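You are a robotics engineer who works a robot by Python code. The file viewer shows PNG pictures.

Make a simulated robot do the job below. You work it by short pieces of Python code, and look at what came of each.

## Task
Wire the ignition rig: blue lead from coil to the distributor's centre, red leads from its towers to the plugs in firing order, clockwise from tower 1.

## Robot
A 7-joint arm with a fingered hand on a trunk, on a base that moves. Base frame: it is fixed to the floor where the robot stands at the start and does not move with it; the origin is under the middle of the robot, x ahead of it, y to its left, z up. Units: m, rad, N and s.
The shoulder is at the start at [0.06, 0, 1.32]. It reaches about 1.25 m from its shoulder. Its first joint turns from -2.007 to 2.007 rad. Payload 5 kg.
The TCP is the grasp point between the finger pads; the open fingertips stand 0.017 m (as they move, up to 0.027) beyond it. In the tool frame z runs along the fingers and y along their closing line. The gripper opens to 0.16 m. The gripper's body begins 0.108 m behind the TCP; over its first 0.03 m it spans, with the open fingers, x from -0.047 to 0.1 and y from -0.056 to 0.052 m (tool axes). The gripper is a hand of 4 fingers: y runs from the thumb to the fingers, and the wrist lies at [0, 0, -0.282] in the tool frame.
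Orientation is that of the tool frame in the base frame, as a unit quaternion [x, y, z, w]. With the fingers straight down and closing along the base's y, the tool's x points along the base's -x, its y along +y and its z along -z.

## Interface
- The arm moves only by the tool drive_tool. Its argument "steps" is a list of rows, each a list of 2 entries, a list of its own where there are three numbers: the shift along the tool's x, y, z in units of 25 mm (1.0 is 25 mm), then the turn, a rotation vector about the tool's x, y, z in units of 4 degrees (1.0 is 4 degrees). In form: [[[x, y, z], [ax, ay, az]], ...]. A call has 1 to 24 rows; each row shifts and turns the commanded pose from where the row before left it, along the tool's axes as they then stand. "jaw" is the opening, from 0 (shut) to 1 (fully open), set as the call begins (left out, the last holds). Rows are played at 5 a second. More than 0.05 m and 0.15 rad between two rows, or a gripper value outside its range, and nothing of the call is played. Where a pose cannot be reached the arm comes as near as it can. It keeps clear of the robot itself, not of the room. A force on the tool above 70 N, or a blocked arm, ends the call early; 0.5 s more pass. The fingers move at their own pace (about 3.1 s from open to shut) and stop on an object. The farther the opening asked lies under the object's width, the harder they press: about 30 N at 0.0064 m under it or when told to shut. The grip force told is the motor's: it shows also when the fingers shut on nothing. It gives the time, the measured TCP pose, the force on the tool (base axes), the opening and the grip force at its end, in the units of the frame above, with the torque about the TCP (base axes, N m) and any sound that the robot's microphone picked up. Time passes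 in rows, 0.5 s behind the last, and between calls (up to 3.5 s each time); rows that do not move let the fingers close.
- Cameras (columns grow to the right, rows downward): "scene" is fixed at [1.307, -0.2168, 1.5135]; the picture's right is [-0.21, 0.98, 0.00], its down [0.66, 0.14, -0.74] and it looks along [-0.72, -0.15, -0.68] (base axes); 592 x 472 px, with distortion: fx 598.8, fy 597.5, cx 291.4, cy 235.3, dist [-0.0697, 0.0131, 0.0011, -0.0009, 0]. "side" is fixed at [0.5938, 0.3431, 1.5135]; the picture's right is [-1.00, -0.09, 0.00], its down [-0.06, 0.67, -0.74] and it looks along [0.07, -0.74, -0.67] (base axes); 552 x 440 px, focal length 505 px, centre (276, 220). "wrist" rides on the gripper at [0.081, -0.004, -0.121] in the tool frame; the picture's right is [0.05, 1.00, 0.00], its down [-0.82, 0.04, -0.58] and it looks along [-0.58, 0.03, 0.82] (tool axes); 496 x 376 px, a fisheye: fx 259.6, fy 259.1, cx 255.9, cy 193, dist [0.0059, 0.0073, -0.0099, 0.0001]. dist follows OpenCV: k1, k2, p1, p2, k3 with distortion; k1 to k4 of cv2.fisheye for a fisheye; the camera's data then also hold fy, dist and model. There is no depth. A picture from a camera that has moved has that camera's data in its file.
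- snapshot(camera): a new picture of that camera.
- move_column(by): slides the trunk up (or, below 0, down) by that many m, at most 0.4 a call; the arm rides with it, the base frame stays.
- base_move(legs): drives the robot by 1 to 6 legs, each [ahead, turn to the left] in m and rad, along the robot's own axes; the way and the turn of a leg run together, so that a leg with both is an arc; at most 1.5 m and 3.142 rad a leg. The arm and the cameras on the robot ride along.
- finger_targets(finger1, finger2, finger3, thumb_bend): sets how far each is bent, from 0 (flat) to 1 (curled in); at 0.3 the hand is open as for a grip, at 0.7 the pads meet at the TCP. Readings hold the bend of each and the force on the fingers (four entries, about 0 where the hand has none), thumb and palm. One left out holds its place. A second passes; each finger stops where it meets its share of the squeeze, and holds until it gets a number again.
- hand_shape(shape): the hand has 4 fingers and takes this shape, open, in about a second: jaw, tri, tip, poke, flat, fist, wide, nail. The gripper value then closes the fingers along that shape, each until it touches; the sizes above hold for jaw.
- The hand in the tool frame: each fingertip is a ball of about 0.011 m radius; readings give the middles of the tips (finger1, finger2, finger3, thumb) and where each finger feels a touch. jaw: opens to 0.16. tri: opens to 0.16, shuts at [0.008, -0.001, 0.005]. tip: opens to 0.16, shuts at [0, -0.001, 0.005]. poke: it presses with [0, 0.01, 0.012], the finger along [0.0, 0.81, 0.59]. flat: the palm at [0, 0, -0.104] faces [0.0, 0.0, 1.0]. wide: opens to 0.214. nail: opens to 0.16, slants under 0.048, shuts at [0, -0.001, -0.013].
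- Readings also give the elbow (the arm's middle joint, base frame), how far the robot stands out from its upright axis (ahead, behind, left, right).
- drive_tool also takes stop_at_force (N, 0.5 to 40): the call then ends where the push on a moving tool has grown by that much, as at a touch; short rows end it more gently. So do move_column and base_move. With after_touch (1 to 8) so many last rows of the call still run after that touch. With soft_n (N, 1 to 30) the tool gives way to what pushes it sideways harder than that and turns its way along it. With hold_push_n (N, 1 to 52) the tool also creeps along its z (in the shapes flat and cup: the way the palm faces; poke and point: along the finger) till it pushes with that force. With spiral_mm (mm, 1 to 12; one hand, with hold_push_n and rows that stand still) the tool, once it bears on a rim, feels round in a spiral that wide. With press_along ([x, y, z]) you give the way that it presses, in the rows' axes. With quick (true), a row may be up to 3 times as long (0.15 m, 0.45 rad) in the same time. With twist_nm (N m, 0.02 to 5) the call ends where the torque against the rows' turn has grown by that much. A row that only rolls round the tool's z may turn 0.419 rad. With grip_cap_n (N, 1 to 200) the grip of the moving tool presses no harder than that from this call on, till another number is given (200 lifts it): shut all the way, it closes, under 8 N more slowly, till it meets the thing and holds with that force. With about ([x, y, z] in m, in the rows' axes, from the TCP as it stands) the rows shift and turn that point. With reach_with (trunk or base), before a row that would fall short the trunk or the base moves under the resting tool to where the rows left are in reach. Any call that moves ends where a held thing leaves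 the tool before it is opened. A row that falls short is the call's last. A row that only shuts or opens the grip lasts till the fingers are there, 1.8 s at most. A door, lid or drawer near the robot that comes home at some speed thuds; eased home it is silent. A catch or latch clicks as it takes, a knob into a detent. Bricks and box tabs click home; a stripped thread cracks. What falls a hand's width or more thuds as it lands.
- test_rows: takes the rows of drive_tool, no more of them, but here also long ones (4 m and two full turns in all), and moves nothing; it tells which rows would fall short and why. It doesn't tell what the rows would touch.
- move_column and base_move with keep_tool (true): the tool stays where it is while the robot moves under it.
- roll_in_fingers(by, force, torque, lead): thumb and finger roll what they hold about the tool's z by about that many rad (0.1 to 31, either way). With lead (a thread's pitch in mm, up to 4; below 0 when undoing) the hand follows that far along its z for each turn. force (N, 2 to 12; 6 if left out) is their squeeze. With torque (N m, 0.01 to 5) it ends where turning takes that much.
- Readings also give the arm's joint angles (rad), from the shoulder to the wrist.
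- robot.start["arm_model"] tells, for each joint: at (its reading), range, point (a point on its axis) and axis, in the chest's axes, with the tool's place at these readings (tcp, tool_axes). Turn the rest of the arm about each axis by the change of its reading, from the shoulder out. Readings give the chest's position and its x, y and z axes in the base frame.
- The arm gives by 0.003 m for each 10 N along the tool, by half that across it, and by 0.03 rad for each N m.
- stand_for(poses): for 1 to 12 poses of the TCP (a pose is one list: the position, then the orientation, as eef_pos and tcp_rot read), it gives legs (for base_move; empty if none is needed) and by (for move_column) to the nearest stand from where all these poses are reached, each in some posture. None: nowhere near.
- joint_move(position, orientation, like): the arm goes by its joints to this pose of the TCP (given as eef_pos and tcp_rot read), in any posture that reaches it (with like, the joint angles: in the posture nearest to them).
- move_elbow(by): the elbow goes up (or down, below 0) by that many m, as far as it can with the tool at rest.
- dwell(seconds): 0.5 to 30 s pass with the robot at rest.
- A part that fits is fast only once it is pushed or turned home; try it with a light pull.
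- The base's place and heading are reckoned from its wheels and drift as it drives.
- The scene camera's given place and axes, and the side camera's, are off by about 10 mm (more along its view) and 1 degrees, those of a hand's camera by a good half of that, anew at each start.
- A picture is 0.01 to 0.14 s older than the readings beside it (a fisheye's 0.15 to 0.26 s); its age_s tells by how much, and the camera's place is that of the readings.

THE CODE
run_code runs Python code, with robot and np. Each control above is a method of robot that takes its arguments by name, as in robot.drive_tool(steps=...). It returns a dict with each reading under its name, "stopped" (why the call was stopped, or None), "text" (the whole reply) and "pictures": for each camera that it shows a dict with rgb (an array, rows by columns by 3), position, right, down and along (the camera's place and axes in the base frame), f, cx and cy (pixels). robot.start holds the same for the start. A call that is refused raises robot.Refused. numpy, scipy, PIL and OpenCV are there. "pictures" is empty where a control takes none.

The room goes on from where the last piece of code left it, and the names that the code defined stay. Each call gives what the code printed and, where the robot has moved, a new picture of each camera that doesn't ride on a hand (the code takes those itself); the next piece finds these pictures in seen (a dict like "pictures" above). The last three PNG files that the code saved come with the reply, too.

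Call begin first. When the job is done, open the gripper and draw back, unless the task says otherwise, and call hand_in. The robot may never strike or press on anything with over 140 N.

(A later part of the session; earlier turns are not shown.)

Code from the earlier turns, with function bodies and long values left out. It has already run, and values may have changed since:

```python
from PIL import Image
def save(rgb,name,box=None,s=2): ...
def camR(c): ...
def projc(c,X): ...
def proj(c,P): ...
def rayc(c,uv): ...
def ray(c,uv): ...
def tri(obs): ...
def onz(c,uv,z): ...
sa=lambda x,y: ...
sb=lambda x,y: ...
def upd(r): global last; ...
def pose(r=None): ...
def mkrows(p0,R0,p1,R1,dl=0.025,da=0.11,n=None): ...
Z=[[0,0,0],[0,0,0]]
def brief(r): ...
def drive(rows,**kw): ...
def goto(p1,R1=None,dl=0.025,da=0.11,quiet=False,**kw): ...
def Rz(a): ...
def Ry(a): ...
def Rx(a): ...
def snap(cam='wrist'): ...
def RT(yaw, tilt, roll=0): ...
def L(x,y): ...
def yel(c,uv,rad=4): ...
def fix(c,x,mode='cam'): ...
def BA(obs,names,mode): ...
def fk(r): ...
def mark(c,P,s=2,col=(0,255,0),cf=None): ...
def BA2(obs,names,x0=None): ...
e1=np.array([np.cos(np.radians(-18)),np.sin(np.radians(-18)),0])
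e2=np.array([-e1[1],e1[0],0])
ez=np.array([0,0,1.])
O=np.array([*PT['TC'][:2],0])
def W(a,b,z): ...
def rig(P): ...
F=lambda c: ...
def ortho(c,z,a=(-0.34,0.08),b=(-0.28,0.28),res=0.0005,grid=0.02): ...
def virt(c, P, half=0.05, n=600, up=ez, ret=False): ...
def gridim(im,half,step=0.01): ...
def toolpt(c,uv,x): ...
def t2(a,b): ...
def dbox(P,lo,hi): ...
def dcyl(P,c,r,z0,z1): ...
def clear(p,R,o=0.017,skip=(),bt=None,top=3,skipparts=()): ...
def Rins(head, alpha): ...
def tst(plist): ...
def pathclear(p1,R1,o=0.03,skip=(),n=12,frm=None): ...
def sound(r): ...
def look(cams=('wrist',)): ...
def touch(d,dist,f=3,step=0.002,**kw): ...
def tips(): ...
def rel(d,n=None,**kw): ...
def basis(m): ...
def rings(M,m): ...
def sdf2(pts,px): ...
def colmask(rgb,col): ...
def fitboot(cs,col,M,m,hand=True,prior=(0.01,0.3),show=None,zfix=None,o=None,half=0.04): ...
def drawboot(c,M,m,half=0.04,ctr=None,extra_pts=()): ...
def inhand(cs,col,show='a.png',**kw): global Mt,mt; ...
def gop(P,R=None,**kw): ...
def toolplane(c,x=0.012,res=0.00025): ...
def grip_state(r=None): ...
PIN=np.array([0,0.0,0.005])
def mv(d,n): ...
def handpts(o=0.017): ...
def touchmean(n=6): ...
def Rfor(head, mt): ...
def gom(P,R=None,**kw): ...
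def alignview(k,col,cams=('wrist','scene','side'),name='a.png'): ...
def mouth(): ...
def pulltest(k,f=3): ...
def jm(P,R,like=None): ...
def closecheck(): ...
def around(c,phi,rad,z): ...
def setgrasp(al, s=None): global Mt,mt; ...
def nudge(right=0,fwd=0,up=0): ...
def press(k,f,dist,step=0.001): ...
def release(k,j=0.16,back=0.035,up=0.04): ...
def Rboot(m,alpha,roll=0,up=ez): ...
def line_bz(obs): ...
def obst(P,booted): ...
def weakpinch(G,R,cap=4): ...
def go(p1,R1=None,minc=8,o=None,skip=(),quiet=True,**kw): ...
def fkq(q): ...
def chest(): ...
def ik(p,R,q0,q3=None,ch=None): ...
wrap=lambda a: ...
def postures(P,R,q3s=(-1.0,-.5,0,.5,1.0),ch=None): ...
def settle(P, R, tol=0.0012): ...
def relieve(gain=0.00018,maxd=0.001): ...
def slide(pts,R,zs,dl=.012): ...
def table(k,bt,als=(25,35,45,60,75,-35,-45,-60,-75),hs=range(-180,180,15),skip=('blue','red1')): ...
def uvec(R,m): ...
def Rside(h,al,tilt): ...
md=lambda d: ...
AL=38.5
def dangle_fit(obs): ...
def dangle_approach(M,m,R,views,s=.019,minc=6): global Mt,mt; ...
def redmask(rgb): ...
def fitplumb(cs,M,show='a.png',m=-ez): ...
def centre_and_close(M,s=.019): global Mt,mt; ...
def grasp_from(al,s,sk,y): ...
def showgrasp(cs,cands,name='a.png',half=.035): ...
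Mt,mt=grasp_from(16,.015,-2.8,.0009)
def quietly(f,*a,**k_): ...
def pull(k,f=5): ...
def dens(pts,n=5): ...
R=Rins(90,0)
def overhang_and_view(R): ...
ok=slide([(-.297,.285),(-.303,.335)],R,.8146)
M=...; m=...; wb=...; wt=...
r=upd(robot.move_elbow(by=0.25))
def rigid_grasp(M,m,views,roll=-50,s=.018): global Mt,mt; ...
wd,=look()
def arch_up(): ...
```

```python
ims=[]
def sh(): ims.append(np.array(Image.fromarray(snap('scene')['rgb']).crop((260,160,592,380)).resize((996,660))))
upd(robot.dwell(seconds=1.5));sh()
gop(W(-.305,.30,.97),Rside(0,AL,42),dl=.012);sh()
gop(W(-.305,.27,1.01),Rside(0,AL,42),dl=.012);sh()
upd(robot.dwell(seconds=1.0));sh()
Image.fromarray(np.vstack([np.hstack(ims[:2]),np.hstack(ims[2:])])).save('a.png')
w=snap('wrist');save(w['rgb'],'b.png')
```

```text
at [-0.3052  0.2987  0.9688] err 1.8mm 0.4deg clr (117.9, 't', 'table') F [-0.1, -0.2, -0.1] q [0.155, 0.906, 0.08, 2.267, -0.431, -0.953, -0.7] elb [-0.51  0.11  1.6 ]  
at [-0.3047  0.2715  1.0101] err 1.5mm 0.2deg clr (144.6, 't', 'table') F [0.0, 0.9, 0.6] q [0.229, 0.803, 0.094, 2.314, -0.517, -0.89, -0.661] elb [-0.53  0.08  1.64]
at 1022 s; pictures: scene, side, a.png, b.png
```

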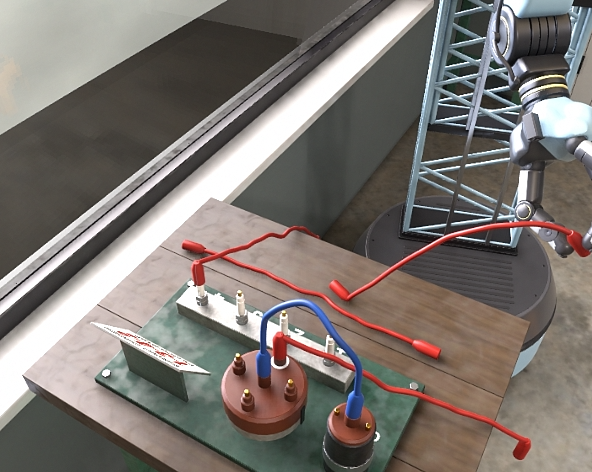

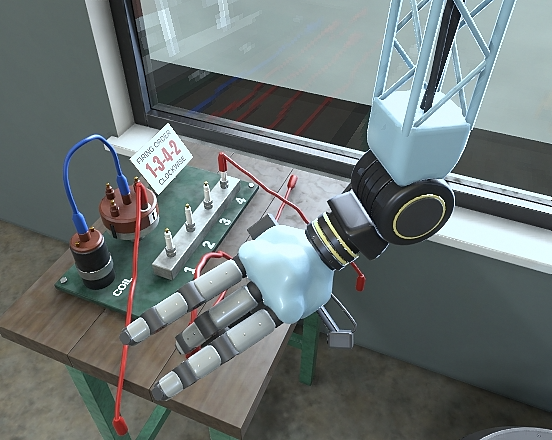

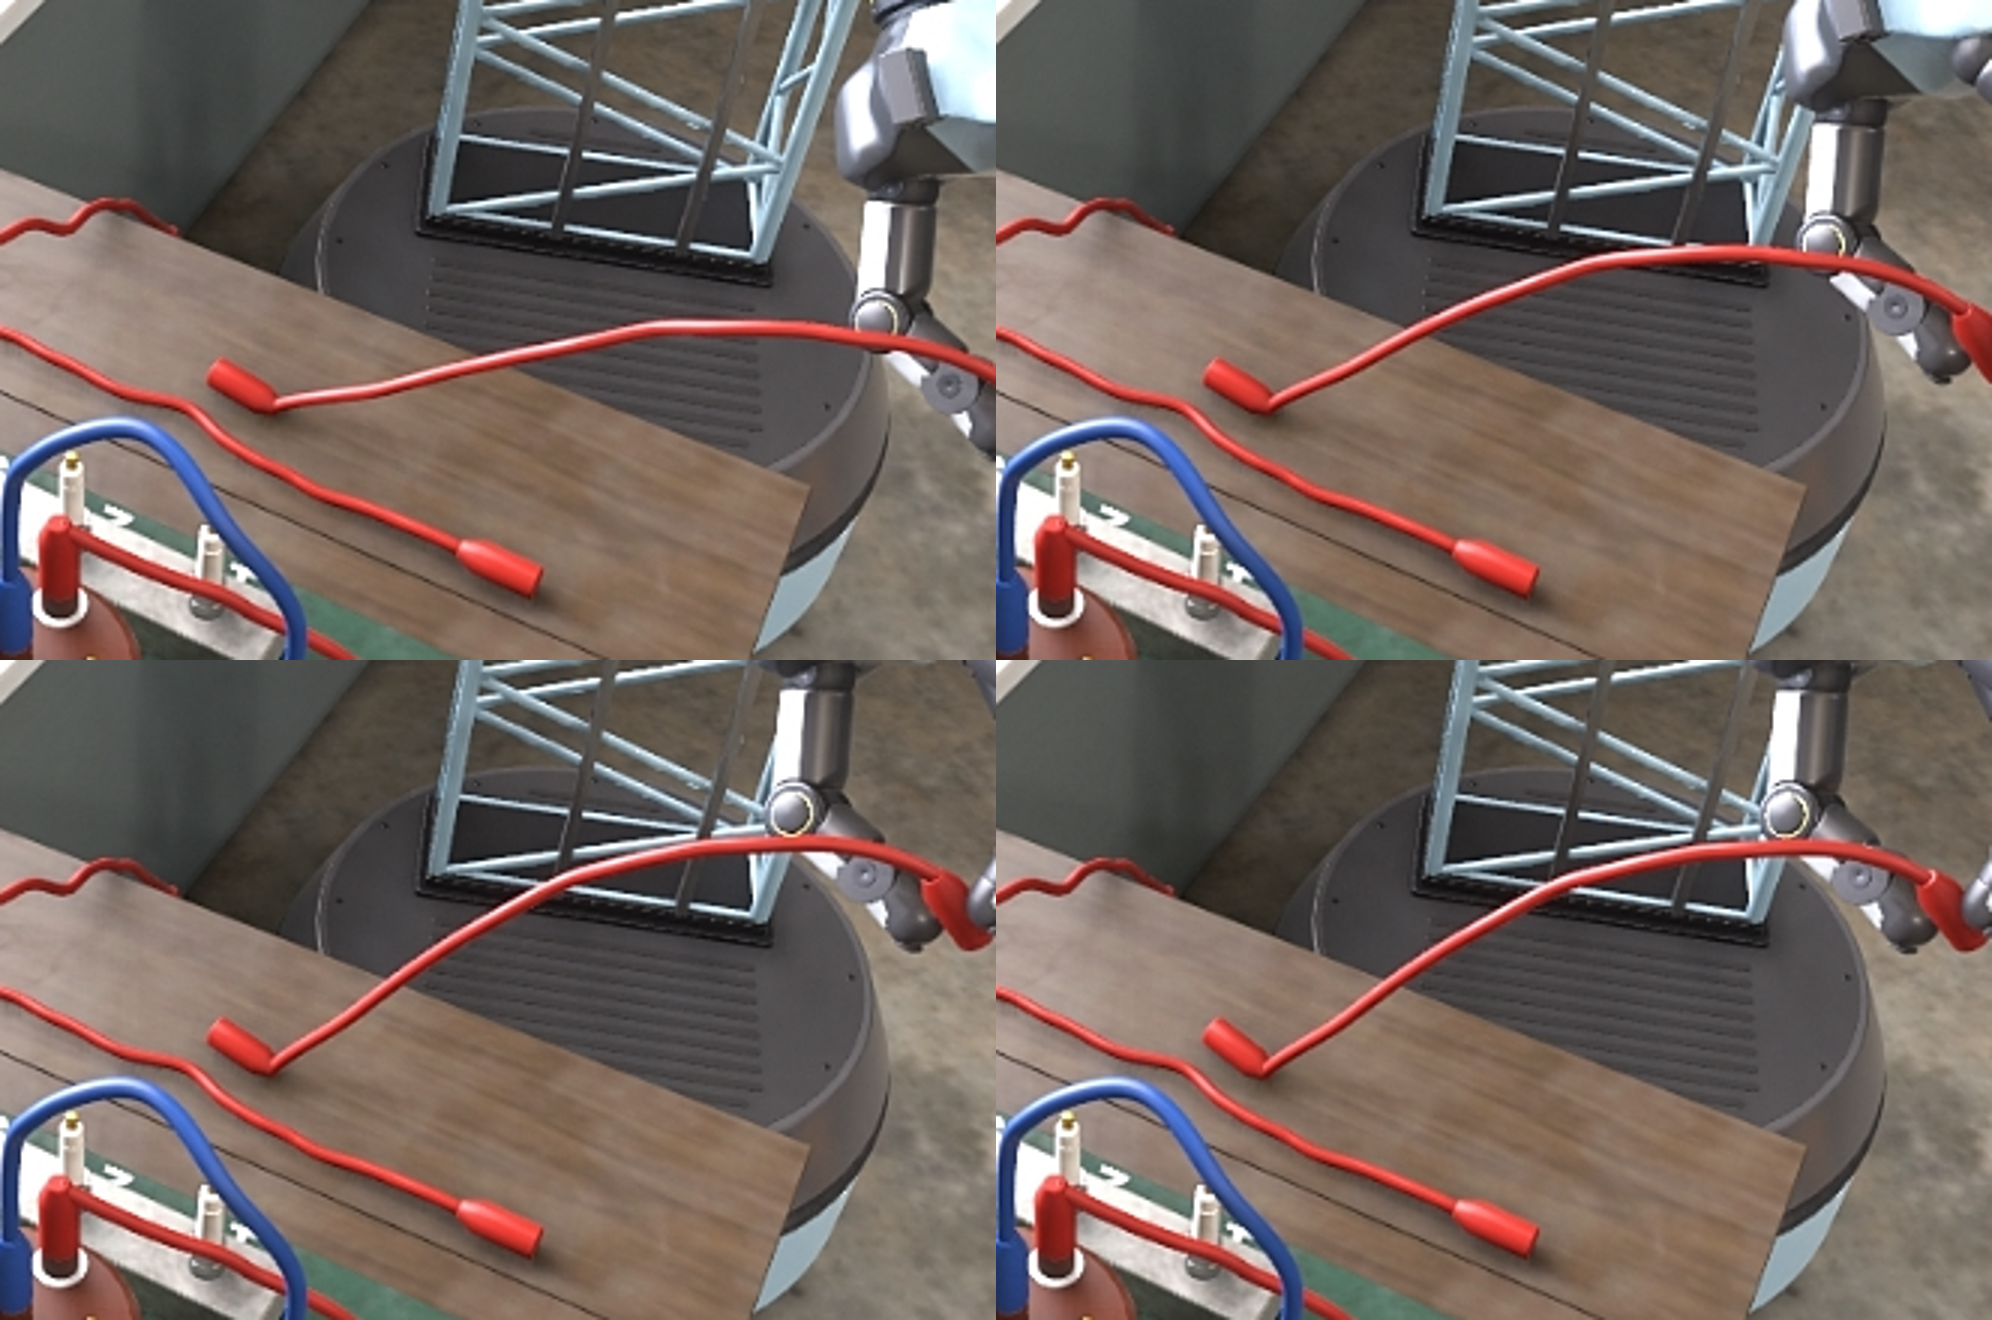

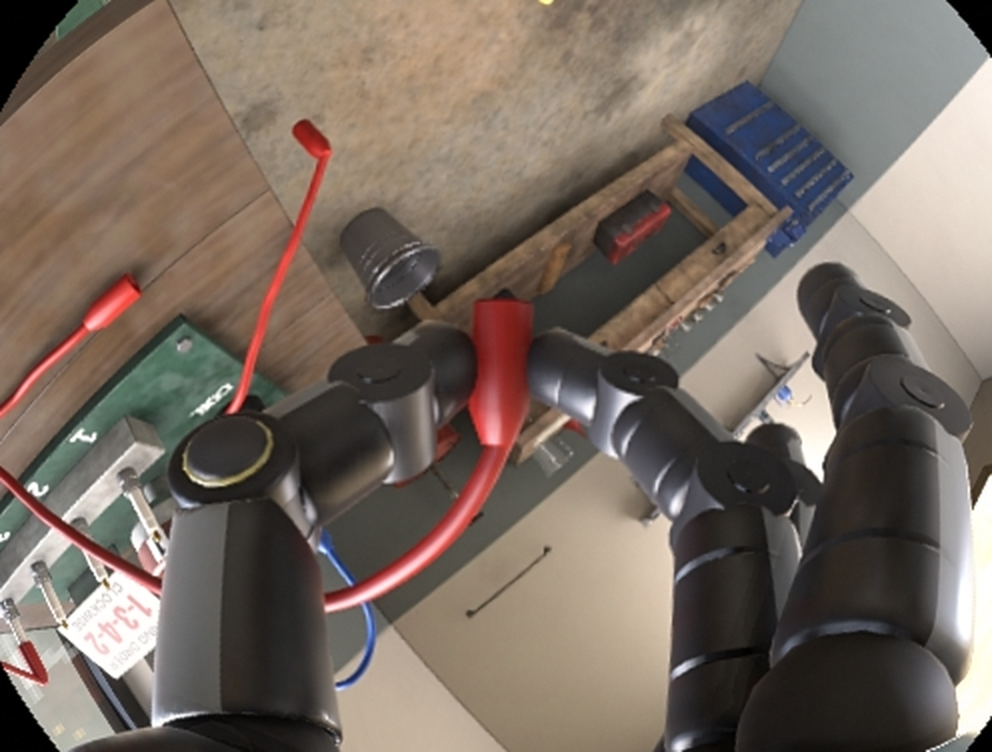

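```python
hz=lambda az:Rz(az)@e1
def reverse_lead():
    pl=[(W(-.29,.20,1.21),Rboot(hz(75),50,0)),(W(-.26,.19,1.23),Rboot(hz(20),50,0)),(W(-.26,.19,1.23),Rboot(hz(-35),50,0)),(W(-.29,.20,1.22),Rboot(hz(-90),55,0))]
    tst([(P-R_@PIN,R_) for P,R_ in pl])
    for P,R_ in pl: gop(P,R_,dl=.02,da=.08)
    upd(robot.dwell(seconds=1.0));grip_state()
reverse_lead()
w,s1,s2=look(('wrist','scene','side'));save(w['rgb'],'b.png')
```

```text
every row is in reach

at [-0.2879  0.1995  1.2119] err 2.8mm 0.5deg clr (183.1, 'nail', 'table') F [-0.1, -0.9, -0.8] q [1.272, 0.934, 1.309, 1.988, -0.436, 0.574, 0.654] elb [-0.65 -0.27  1.61]  
at [-0.2605  0.1893  1.2289] err 1.5mm 0.5deg clr (214.0, 'i3', 'blue') F [-0.6, -0.1, -0.6] q [0.557, 0.311, 0.457, 2.211, 0.014, -0.042, 1.356] elb [-0.73  0.02  1.79]  
at [-0.2598  0.1907  1.2294] err 0.9mm 0.1deg clr (257.7, 'i1', 'blue') F [0.6, -0.4, -1.2] q [-1.096, 0.887, -1.34, 2.025, 0.682, 0.454, 2.019] elb [-0.82  0.43  1.63]  
at [-0.2907  0.2015  1.2213] err 2.1mm 0.4deg clr (299.8, 'nail', 'blue') F [-0.3, 0.2, 0.2] q [-0.946, 1.25, -1.511, 1.632, 0.658, 1.314, 2.899] elb [-0.74  0.48  1.48]  
  t 1042.2 op 0.0115 F 30.2 [0.0, 28.0, 0.0, 0.0, 28.0, 0.1] tips [[29.5, 94.1, 4.5], [-0.3, 14.7, 5.4], [-29.4, 94.2, 4.8], [0.2, -18.6, 5.0]] touch [None, [-0.6, 6.6, 5.1], None, [0.1, -8.8, 3.8]]
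at 1043 s; pictures: scene, side, b.png
```

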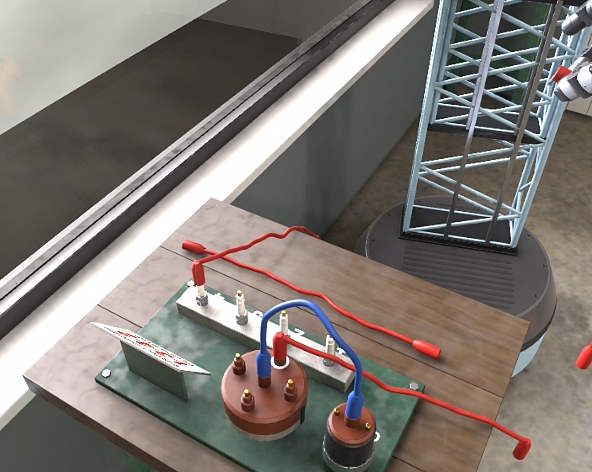

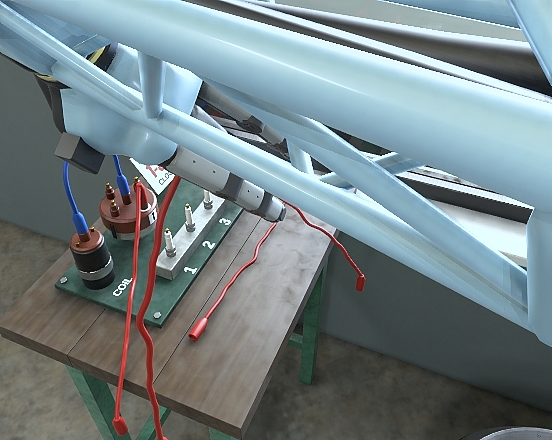

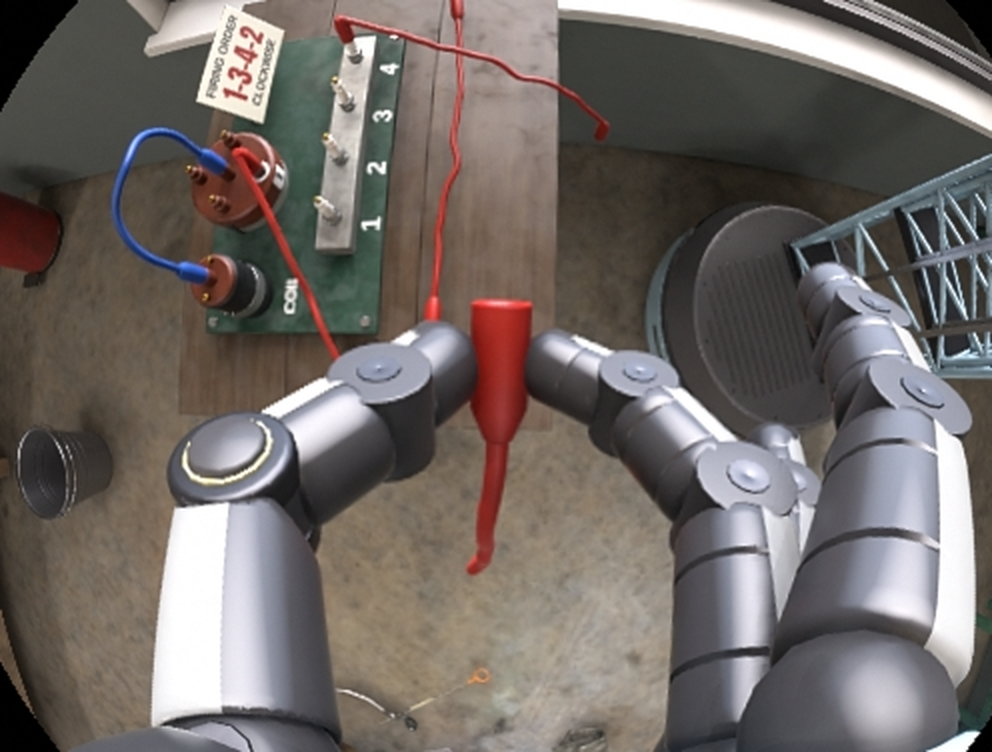

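```python
Pm,e=tri([(F(w),L(474,570)),(F(s1),(582,366))]);print('free mouth',rig(Pm),e)
R=Rboot(hz(-90),63,0)
pl=[(W(-.30,.19,1.08),R),(W(-.30,.08,1.04),R),(W(-.30,-.01,.945),R),(W(-.30,-.062,.86),R),(W(-.30,-.076,.822),Rboot(hz(-90),68,0))]
tst([(P-R_@PIN,R_) for P,R_ in pl])
for P,R_ in pl: print('-');postures(P,R_,q3s=(-1.5,-1,-.5,0))
```

```text
free mouth [-0.2636  0.3684  0.8659] [16.1, 26.8]
every row is in reach

-
   [-0.93  1.46 -1.5   1.76  1.05  1.27  2.72] flip [-2.09 -1.27 -0.42] elbow [-0.72  0.5   1.37]
   [-0.78  1.01 -1.    1.76  0.44  0.91 -3.13] flip [-2.7  -0.91  0.01] elbow [-0.69  0.41  1.57]
   [-0.46  0.78 -0.5   1.76 -0.12  0.85 -2.68] flip [ 3.02 -0.85  0.47] elbow [-0.64  0.3   1.65]
   [-0.1   0.72  0.    1.76 -0.54  0.94 -2.35] flip [ 2.6  -0.94  0.8 ] elbow [-0.59  0.19  1.67]
-
   [-0.83  1.55 -1.5   1.86  1.2   1.2   2.5 ] flip [-1.94 -1.2  -0.64] elbow [-0.67  0.48  1.33]
   [-0.65  1.04 -1.    1.86  0.54  0.75  2.95] flip [-2.6  -0.75 -0.19] elbow [-0.64  0.39  1.55]
   [-0.32  0.8  -0.5   1.86 -0.17  0.68 -2.75] flip [ 2.97 -0.68  0.39] elbow [-0.6   0.26  1.64]
   [ 0.06  0.73  0.    1.86 -0.66  0.8  -2.36] flip [ 2.48 -0.8   0.79] elbow [-0.57  0.14  1.67]
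-
   [-0.72  1.79 -1.5   1.88  1.48  1.22  2.34] flip [-1.66 -1.22 -0.8 ] elbow [-0.63  0.44  1.21]
   [-0.53  1.24 -1.    1.88  0.86  0.64  2.64] flip [-2.28 -0.64 -0.5 ] elbow [-0.58  0.38  1.46]
   [-0.19  0.95 -0.5   1.88 -0.14  0.47 -2.83] flip [ 3.01 -0.47  0.31] elbow [-0.54  0.24  1.58]
   [ 0.2   0.87  0.    1.88 -0.86  0.64 -2.26] flip [ 2.28 -0.64  0.88] elbow [-0.51  0.09  1.61]
-
   [-0.65  2.   -1.5   1.83  1.69  1.26  2.32] flip [-1.46 -1.26 -0.82] elbow [-0.63  0.39  1.11]
   [-0.46  1.43 -1.    1.83  1.14  0.62  2.44] flip [-2.   -0.62 -0.7 ] elbow [-0.54  0.37  1.37]
   [-0.12  1.11 -0.5   1.83 -0.06  0.34 -2.91] flip [ 3.09 -0.34  0.23] elbow [-0.49  0.22  1.51]
   [ 0.28  1.02  0.    1.83 -1.03  0.56 -2.14] flip [ 2.11 -0.56  1.  ] elbow [-0.47  0.06  1.54]
-
   [-0.6   2.06 -1.5   1.8   1.81  1.32  2.27] flip [-1.33 -1.32 -0.87] elbow [-0.62  0.37  1.09]
   [-0.41  1.49 -1.    1.8   1.33  0.68  2.27] flip [-1.81 -0.68 -0.87] elbow [-0.52  0.35  1.34]
   [-0.06  1.17 -0.5   1.8   0.27  0.29  3.03] flip [-2.87 -0.29 -0.12] elbow [-0.47  0.2   1.48]
   [ 0.34  1.08  0.    1.8  -1.01  0.46 -2.2 ] flip [ 2.13 -0.46  0.94] elbow [-0.46  0.04  1.52]
at 1043 s; pictures: scene, side
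```

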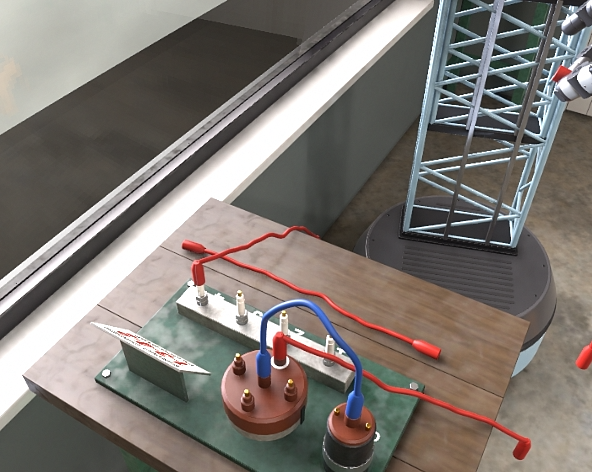

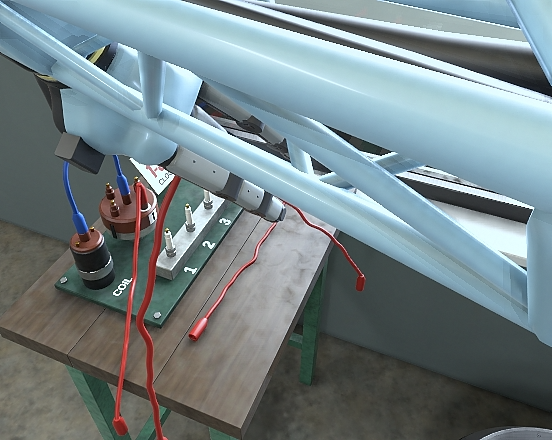

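```python
for P,R_ in pl[:3]: gop(P-.006*e1,R_,dl=.012)
s1=snap('scene');save(s1['rgb'],'a.png')
gop(pl[3][0],pl[3][1],dl=.012)
gop(pl[4][0],pl[4][1],dl=.008,minc=3,stop_at_force=4)
w,s1,s2=look(('wrist','scene','side'));save(w['rgb'],'b.png')
```

```text
at [-0.3058  0.1877  1.0789] err 2.5mm 0.4deg clr (261.1, 'i3', 'table') F [0.5, 0.3, -0.5] q [-0.918, 1.29, -1.335, 1.778, 0.866, 1.103, 2.84] elb [-0.72  0.48  1.45]  
at [-0.3052  0.0798  1.0392] err 1.1mm 0.2deg clr (216.2, 'ttip', 'P1') F [0.3, 0.2, 0.4] q [-0.784, 1.285, -1.276, 1.876, 0.932, 0.948, 2.656] elb [-0.67  0.45  1.45]  
at [-0.3066 -0.0089  0.9457] err 1.4mm 0.4deg clr (129.7, 'nail', 'table') F [-0.4, 0.8, 0.1] q [-0.614, 1.356, -1.134, 1.897, 1.075, 0.759, 2.491] elb [-0.6   0.41  1.41]  
at [-0.3001 -0.0621  0.8598] err 0.2mm 0.2deg clr (44.7, 'nail', 'table') F [0.4, 0.2, -0.5] q [-0.48, 1.459, -1.031, 1.822, 1.182, 0.661, 2.419] elb [-0.55  0.38  1.36]  
at [-0.3011 -0.0763  0.8221] err 1.1mm 0.3deg clr (6.8, 'nail', 'table') F [0.9, -0.4, 0.0] q [-0.379, 1.443, -0.946, 1.801, 1.262, 0.613, 2.307] elb [-0.51  0.34  1.36]
at 1057 s; pictures: scene, side, a.png, b.png
```

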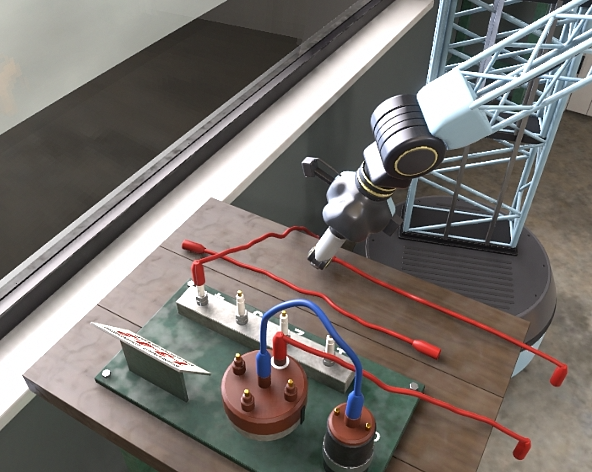

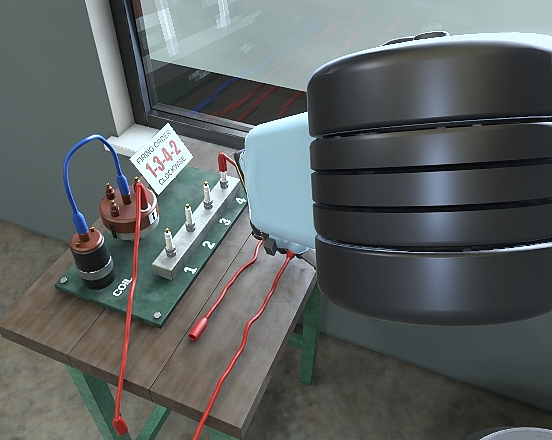

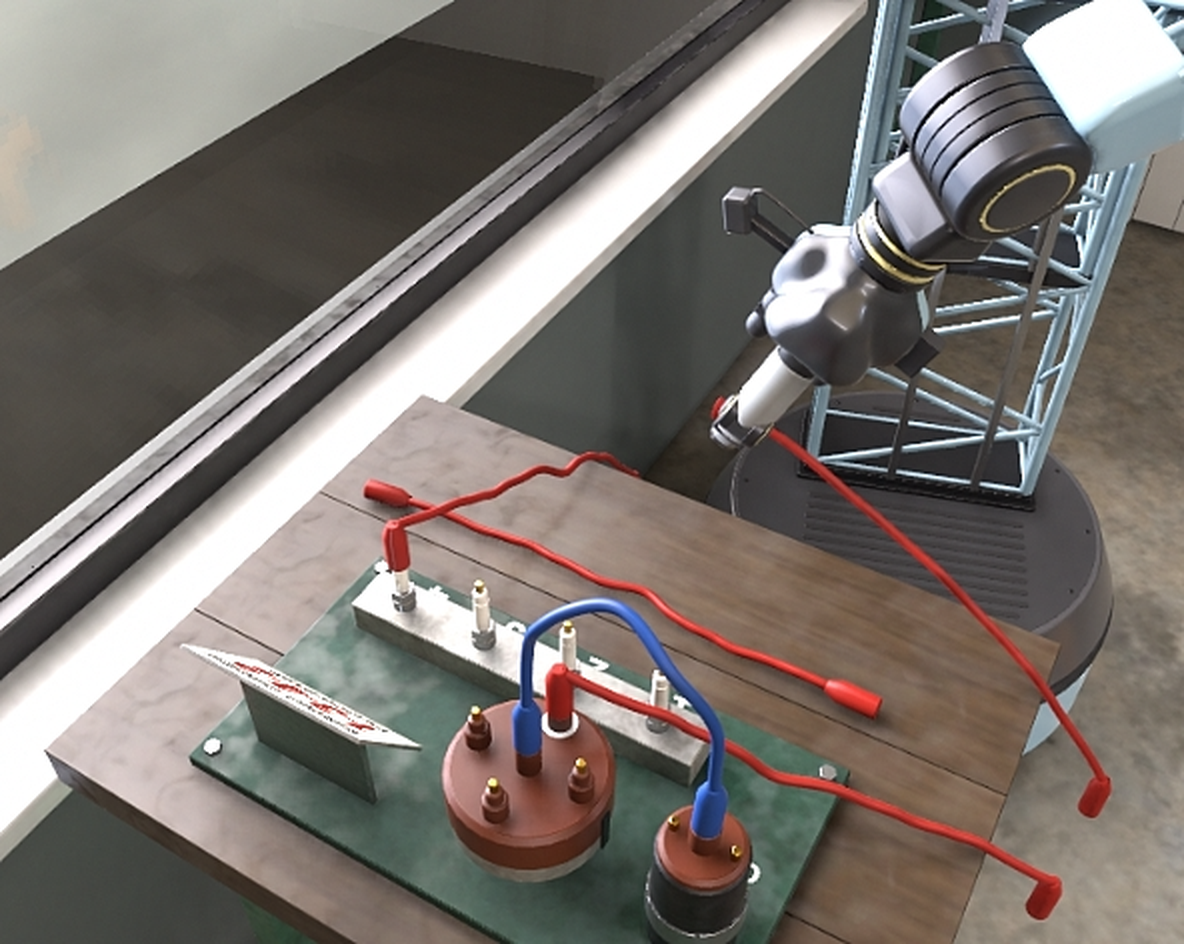

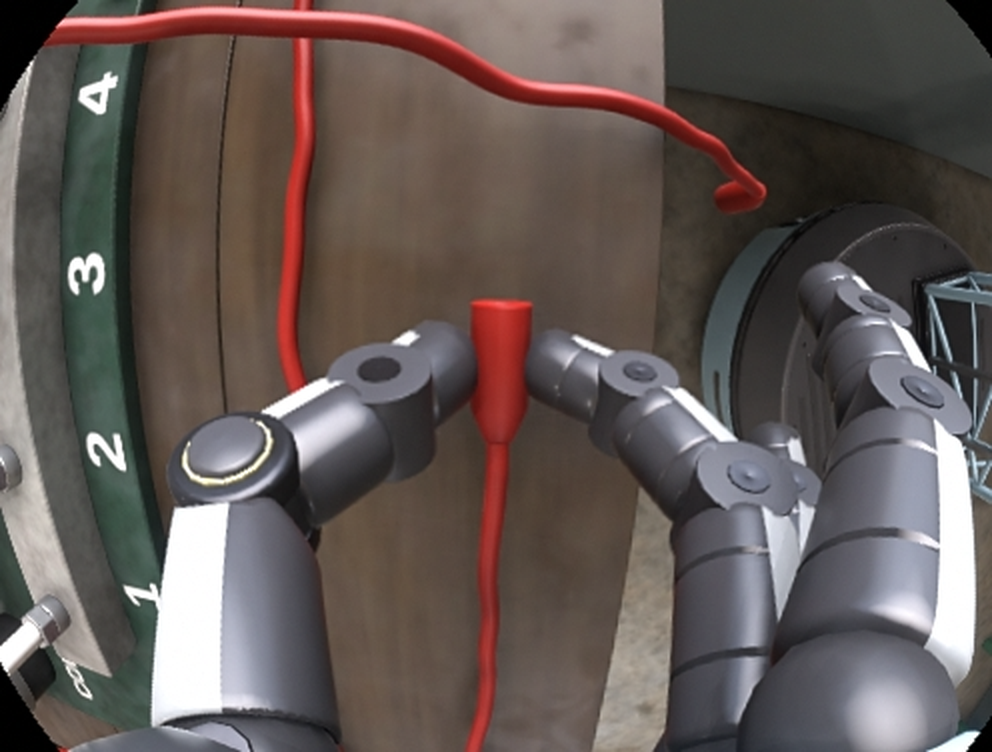

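```python
touch(-ez,0.007,2.5,0.0015)
drive([Z]*3,jaw=0.2);drive([Z]*2)
gop(W(-.30,-.07,.90),minc=-3,dl=.015)
gop(W(-.33,.05,1.03))
def rewind(P,R,q0=[.2,.8,0,1.9,0,.4,-1.5],q3=0):
    s=ik(P-R@PIN,R,q0,q3);print(s);jm(P,R,like=s[0].tolist())
rewind(W(-.36,.2,1.02),Rins(20,5))
gop(W(-.375,.31,.88),Rins(10,20))
gop(W(-.375,.312,.83),Rins(10,25))
wa,=look();save(wa['rgb'],'b.png')
gop(W(-.34,.32,.86),Rins(45,22))
gop(W(-.295,.32,.85),Rins(85,18))
wb,=look();save(wb['rgb'],'c.png')
```

```text
touch: moved 6.5 pin [-0.2997 -0.0788  0.816 ] F [-0.4, 0.0, -0.8] ff [0.0, 28.4, 0.0, 0.1, 28.4, 0.0] op 0.0115 | None {'touch': [None, [0.0004, 0.007, 0.0052], None, [0.0005, -0.0083, 0.0032]]}
at [-0.3005 -0.0688  0.8993] err 1.5mm 0.1deg clr (0.7, 'nail', 'table') F [0.9, -0.2, -0.7] q [-0.433, 1.337, -1.03, 1.873, 1.173, 0.675, 2.323] elb [-0.54  0.35  1.41]  
at [-0.3298  0.0508  1.0305] err 0.9mm 0.1deg clr (83.8, 'nail', 'red4') F [-0.7, 0.6, -0.4] q [-0.731, 1.211, -1.223, 1.97, 0.998, 0.866, 2.527] elb [-0.65  0.43  1.48]  
(array([ 0.0493,  0.6182,  0.    ,  2.0882,  0.0217,  0.3481, -1.6752]), array([-0.6088,  0.1304,  1.7054]))
jm at [-0.3591  0.2014  1.0186] q [0.073, 0.614, 0.03, 2.087, -0.021, 0.354, -1.634] elbow [0.3855, -0.0237, 1.7044]  
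at [-0.376   0.3101  0.8825] err 2.7mm 0.2deg clr (70.9, 'nail', 'table') F [0.4, -0.8, 0.2] q [-0.298, 0.89, -0.124, 2.135, 0.143, -0.206, -1.34] elb [-0.58  0.28  1.6 ]  
at [-0.3741  0.3101  0.8296] err 2.2mm 0.1deg clr (31.1, 'ttip', 'table') F [0.2, 0.1, -0.2] q [-0.3, 1.018, -0.103, 2.122, 0.208, -0.407, -1.374] elb [-0.55  0.3   1.55]  
at [-0.3408  0.3207  0.8603] err 1.1mm 0.4deg clr (29.5, 'ttip', 'table') F [-0.8, -0.5, 1.0] q [0.01, 0.956, 0.086, 2.04, -0.412, -0.222, -1.602] elb [-0.51  0.18  1.57]  
at [-0.295   0.3199  0.8482] err 1.9mm 0.4deg clr (58.4, 'nail', 'table') F [-0.9, 0.8, -0.1] q [0.506, 1.176, 0.637, 1.768, -0.897, 0.344, -2.129] elb [-0.45 -0.02  1.48]
at 1081 s; pictures: scene, side, b.png, c.png
```

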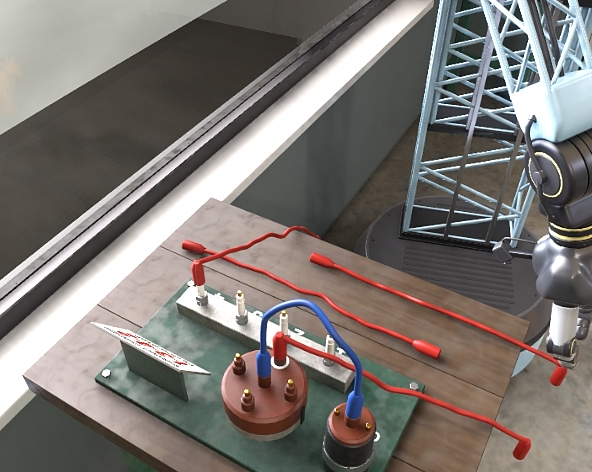

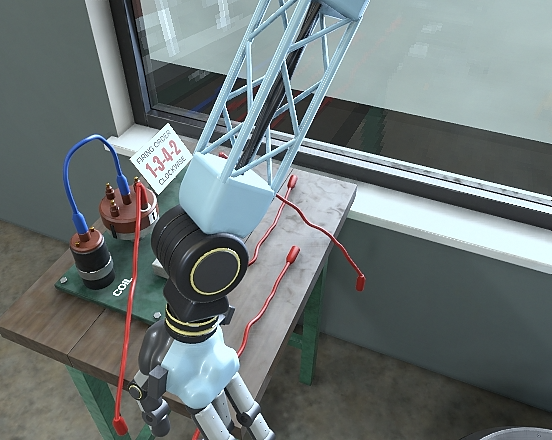

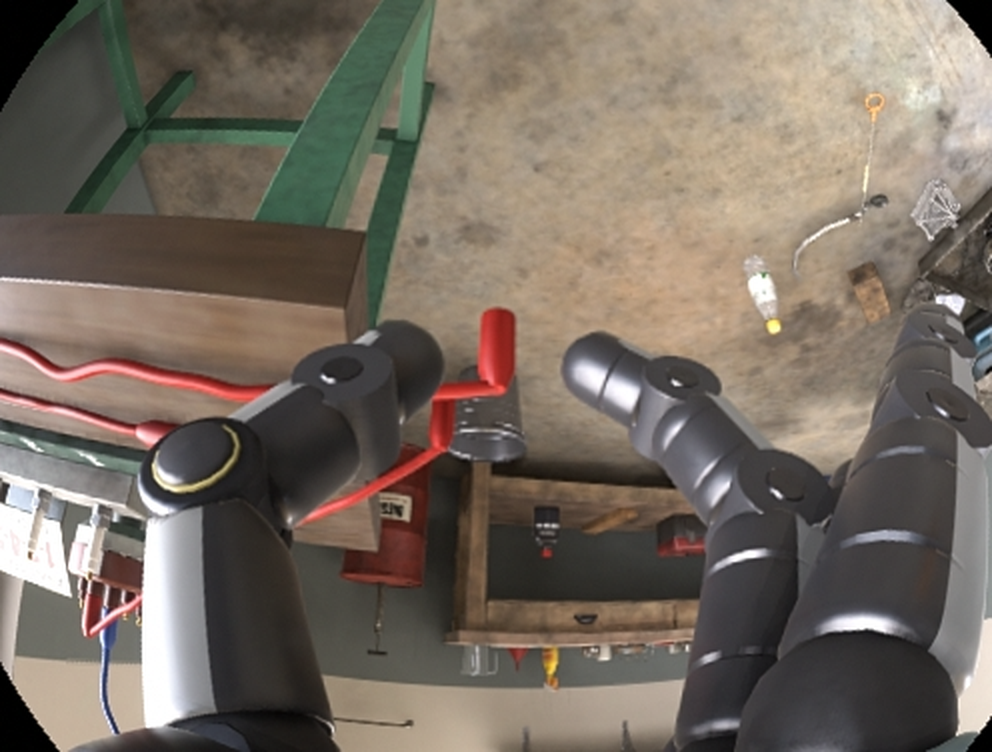

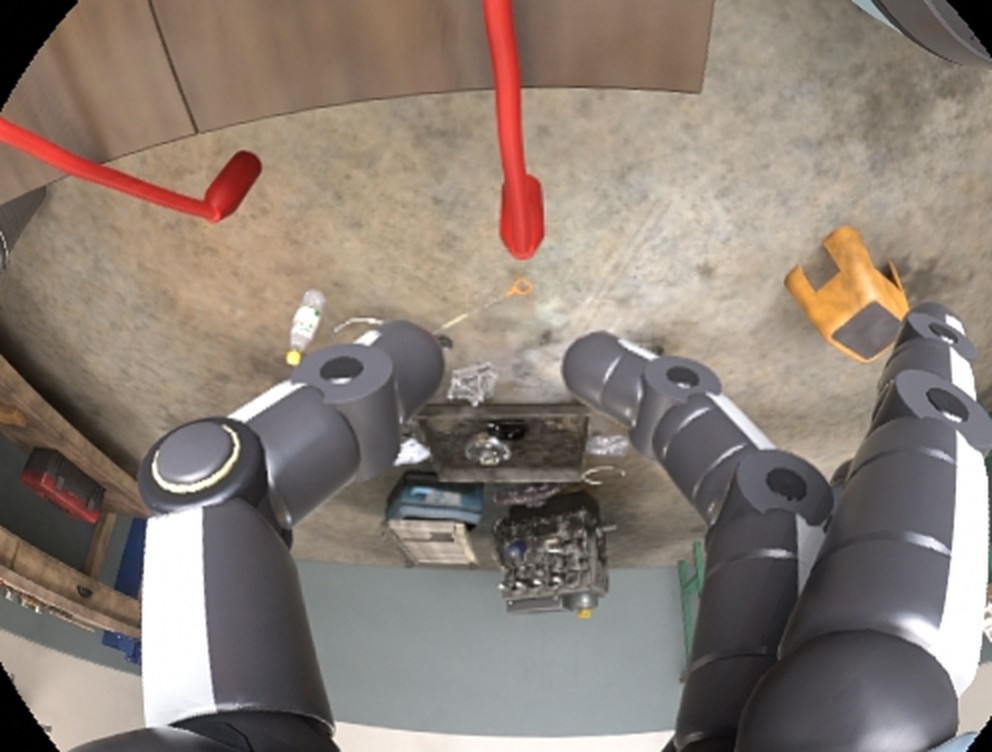

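```python
def dangle_pick(obs,R,s=.02,minc=6):
    Pn,e=tri([(F(c),L(*uv)) for c,uv in obs]);print('neck',rig(Pn),e)
    views=[c for c,_ in obs]
    M=fitplumb(views,Pn-.039*ez,show=None);print('mouth',rig(M))
    G=M+s*ez
    gop(G+.05*ez,R,dl=.015,minc=minc)
    gop(G+.02*ez,R,dl=.012,minc=minc);w1,=look()
    M=fitplumb(views+[w1],M,show=None);G=M+s*ez
    gop(G,R,dl=.007,stop_at_force=5,minc=minc)
    wc=settle(G,R)
    M=fitplumb(views[:1]+[w1,wc],M);print('mouth',rig(M))
    p,Rr=pose();print('boot grip pt in tool',(Rr.T@(M+s*ez-p)*1000).round(1))
    off=centre_and_close(M,s)
    wd,=look();save(wd['rgb'],'b.png');return M,off
M,off=dangle_pick([(wa,(497,386)),(wb,(522,250))],Rins(85,18))
```

```text
neck [-0.2991  0.322   0.7941] [0.2, 0.2]
mouth [-0.2982  0.3197  0.7528]
at [-0.2982  0.32    0.8245] err 1.7mm 0.3deg clr (49.1, 'ttip', 'table') F [0.3, 0.4, 1.2] q [0.49, 1.211, 0.613, 1.751, -0.908, 0.326, -2.124] elb [-0.44 -0.02  1.47]  
at [-0.2979  0.3197  0.7918] err 1.0mm 0.3deg clr (35.7, 't', 'table') F [-0.2, -0.3, -0.4] q [0.461, 1.257, 0.574, 1.717, -0.927, 0.297, -2.114] elb [-0.43 -0.    1.44]  
at [-0.299   0.318   0.7743] err 2.1mm 0.2deg clr (24.7, 'i1', 'table') F [0.3, 0.4, 0.1] q [0.461, 1.29, 0.569, 1.696, -0.934, 0.284, -2.122] elb [-0.43 -0.    1.42]  
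  settle err [ 0.4  0.2 -0.5]
mouth [-0.2981  0.3198  0.7542]
boot grip pt in tool [-1.4 -0.8  5.7]
  t 1088.4 op 0.0136 F 6.5 [0.0, 4.9, 0.0, 0.0, 4.8, 0.1] tips [[29.8, 95.1, 3.3], [0.1, 15.4, 6.2], [-30.2, 96.2, 3.7], [-0.3, -18.9, 3.7]] touch [None, [1.3, 8.0, 3.9], None, [-2.3, -8.6, 4.9]] 
touch mean [[0.8, 7.9, 5.0], [-2.0, -9.0, 5.2]] sd 0.32 op 0.0136 ff [0.1, 4.9, 0.0, 0.1, 4.8, 0.1]
boot offset outward (mm) ~ 1.3
at 1092 s; pictures: scene, side, a.png, b.png
```

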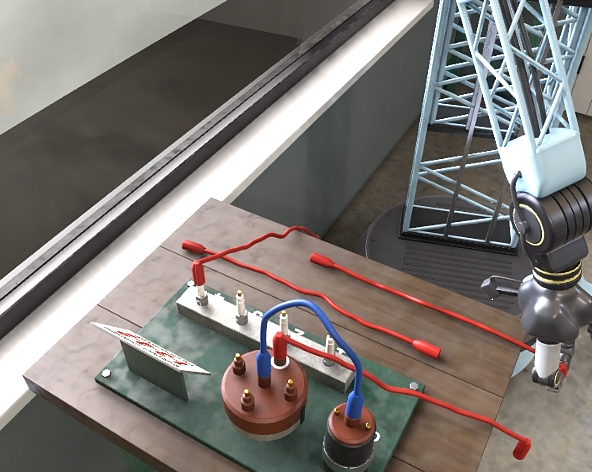

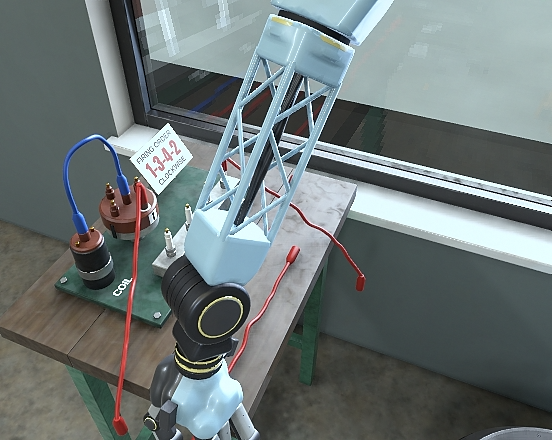

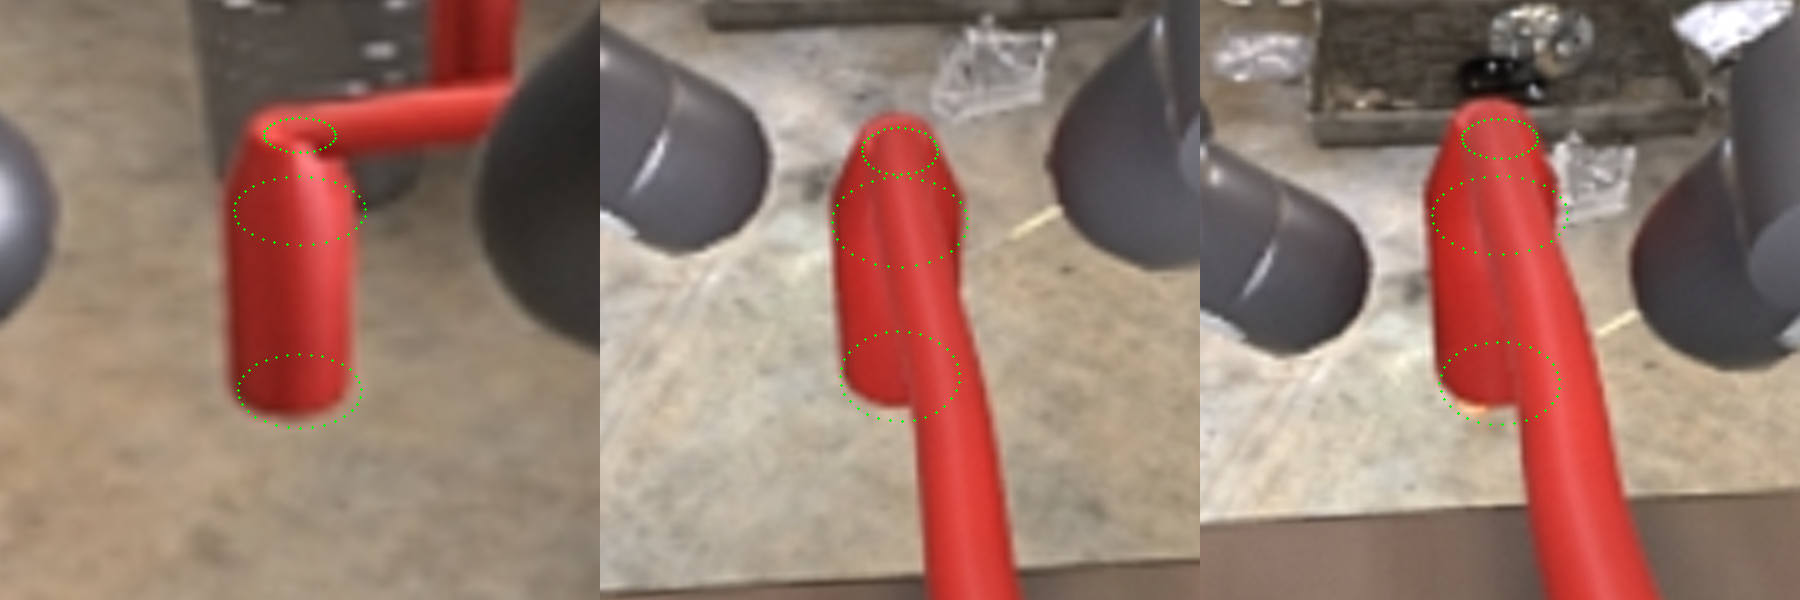

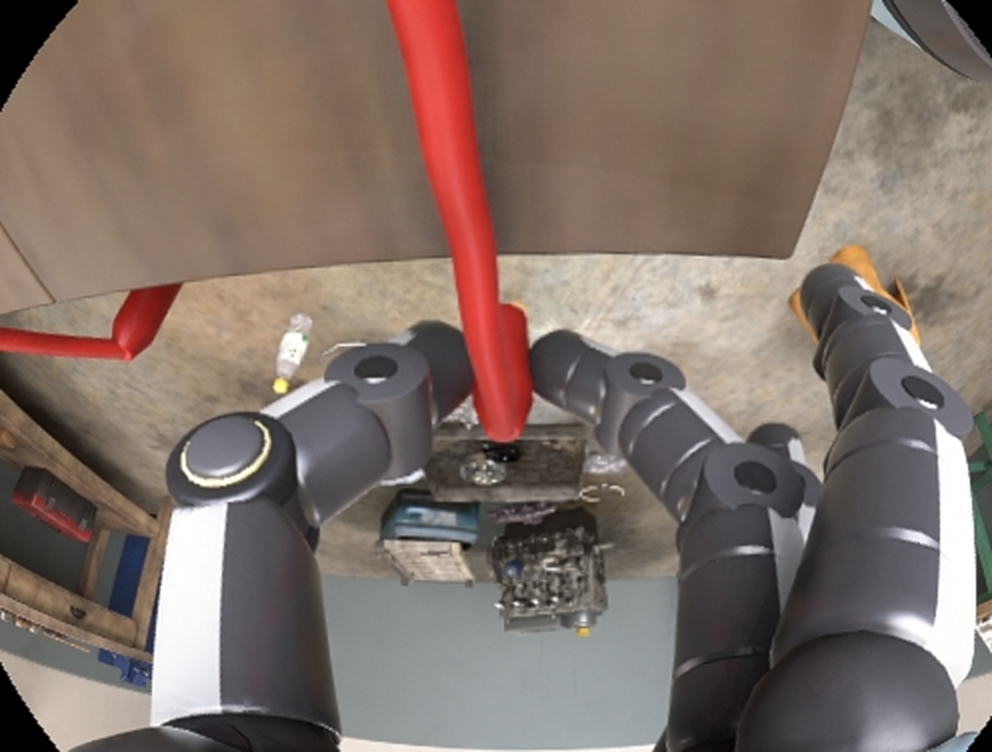

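```python
drive([Z]*3,jaw=0,grip_cap_n=25);drive([Z]*2);grip_state();touchmean(4)
w,=look();showgrasp([w],[(12,.018,0,-.001),(18,.017,0,-.001),(24,.016,0,-.001)])
```

```text
t 1093.4 op 0.0131 F 24.9 [0.0, 22.1, 0.1, 0.1, 22.0, 0.0] tips [[29.8, 95.4, 4.5], [-0.5, 15.2, 6.3], [-30.7, 95.6, 4.1], [-0.6, -18.6, 3.4]] touch [None, [1.4, 8.6, 5.3], None, [-1.0, -9.2, 3.9]] 
touch mean [[1.0, 7.9, 5.0], [-1.0, -8.9, 3.8]] sd 0.28 op 0.0131 ff [0.1, 22.1, 0.0, 0.0, 22.1, 0.0]
at 1096 s; pictures: scene, side, a.png
```

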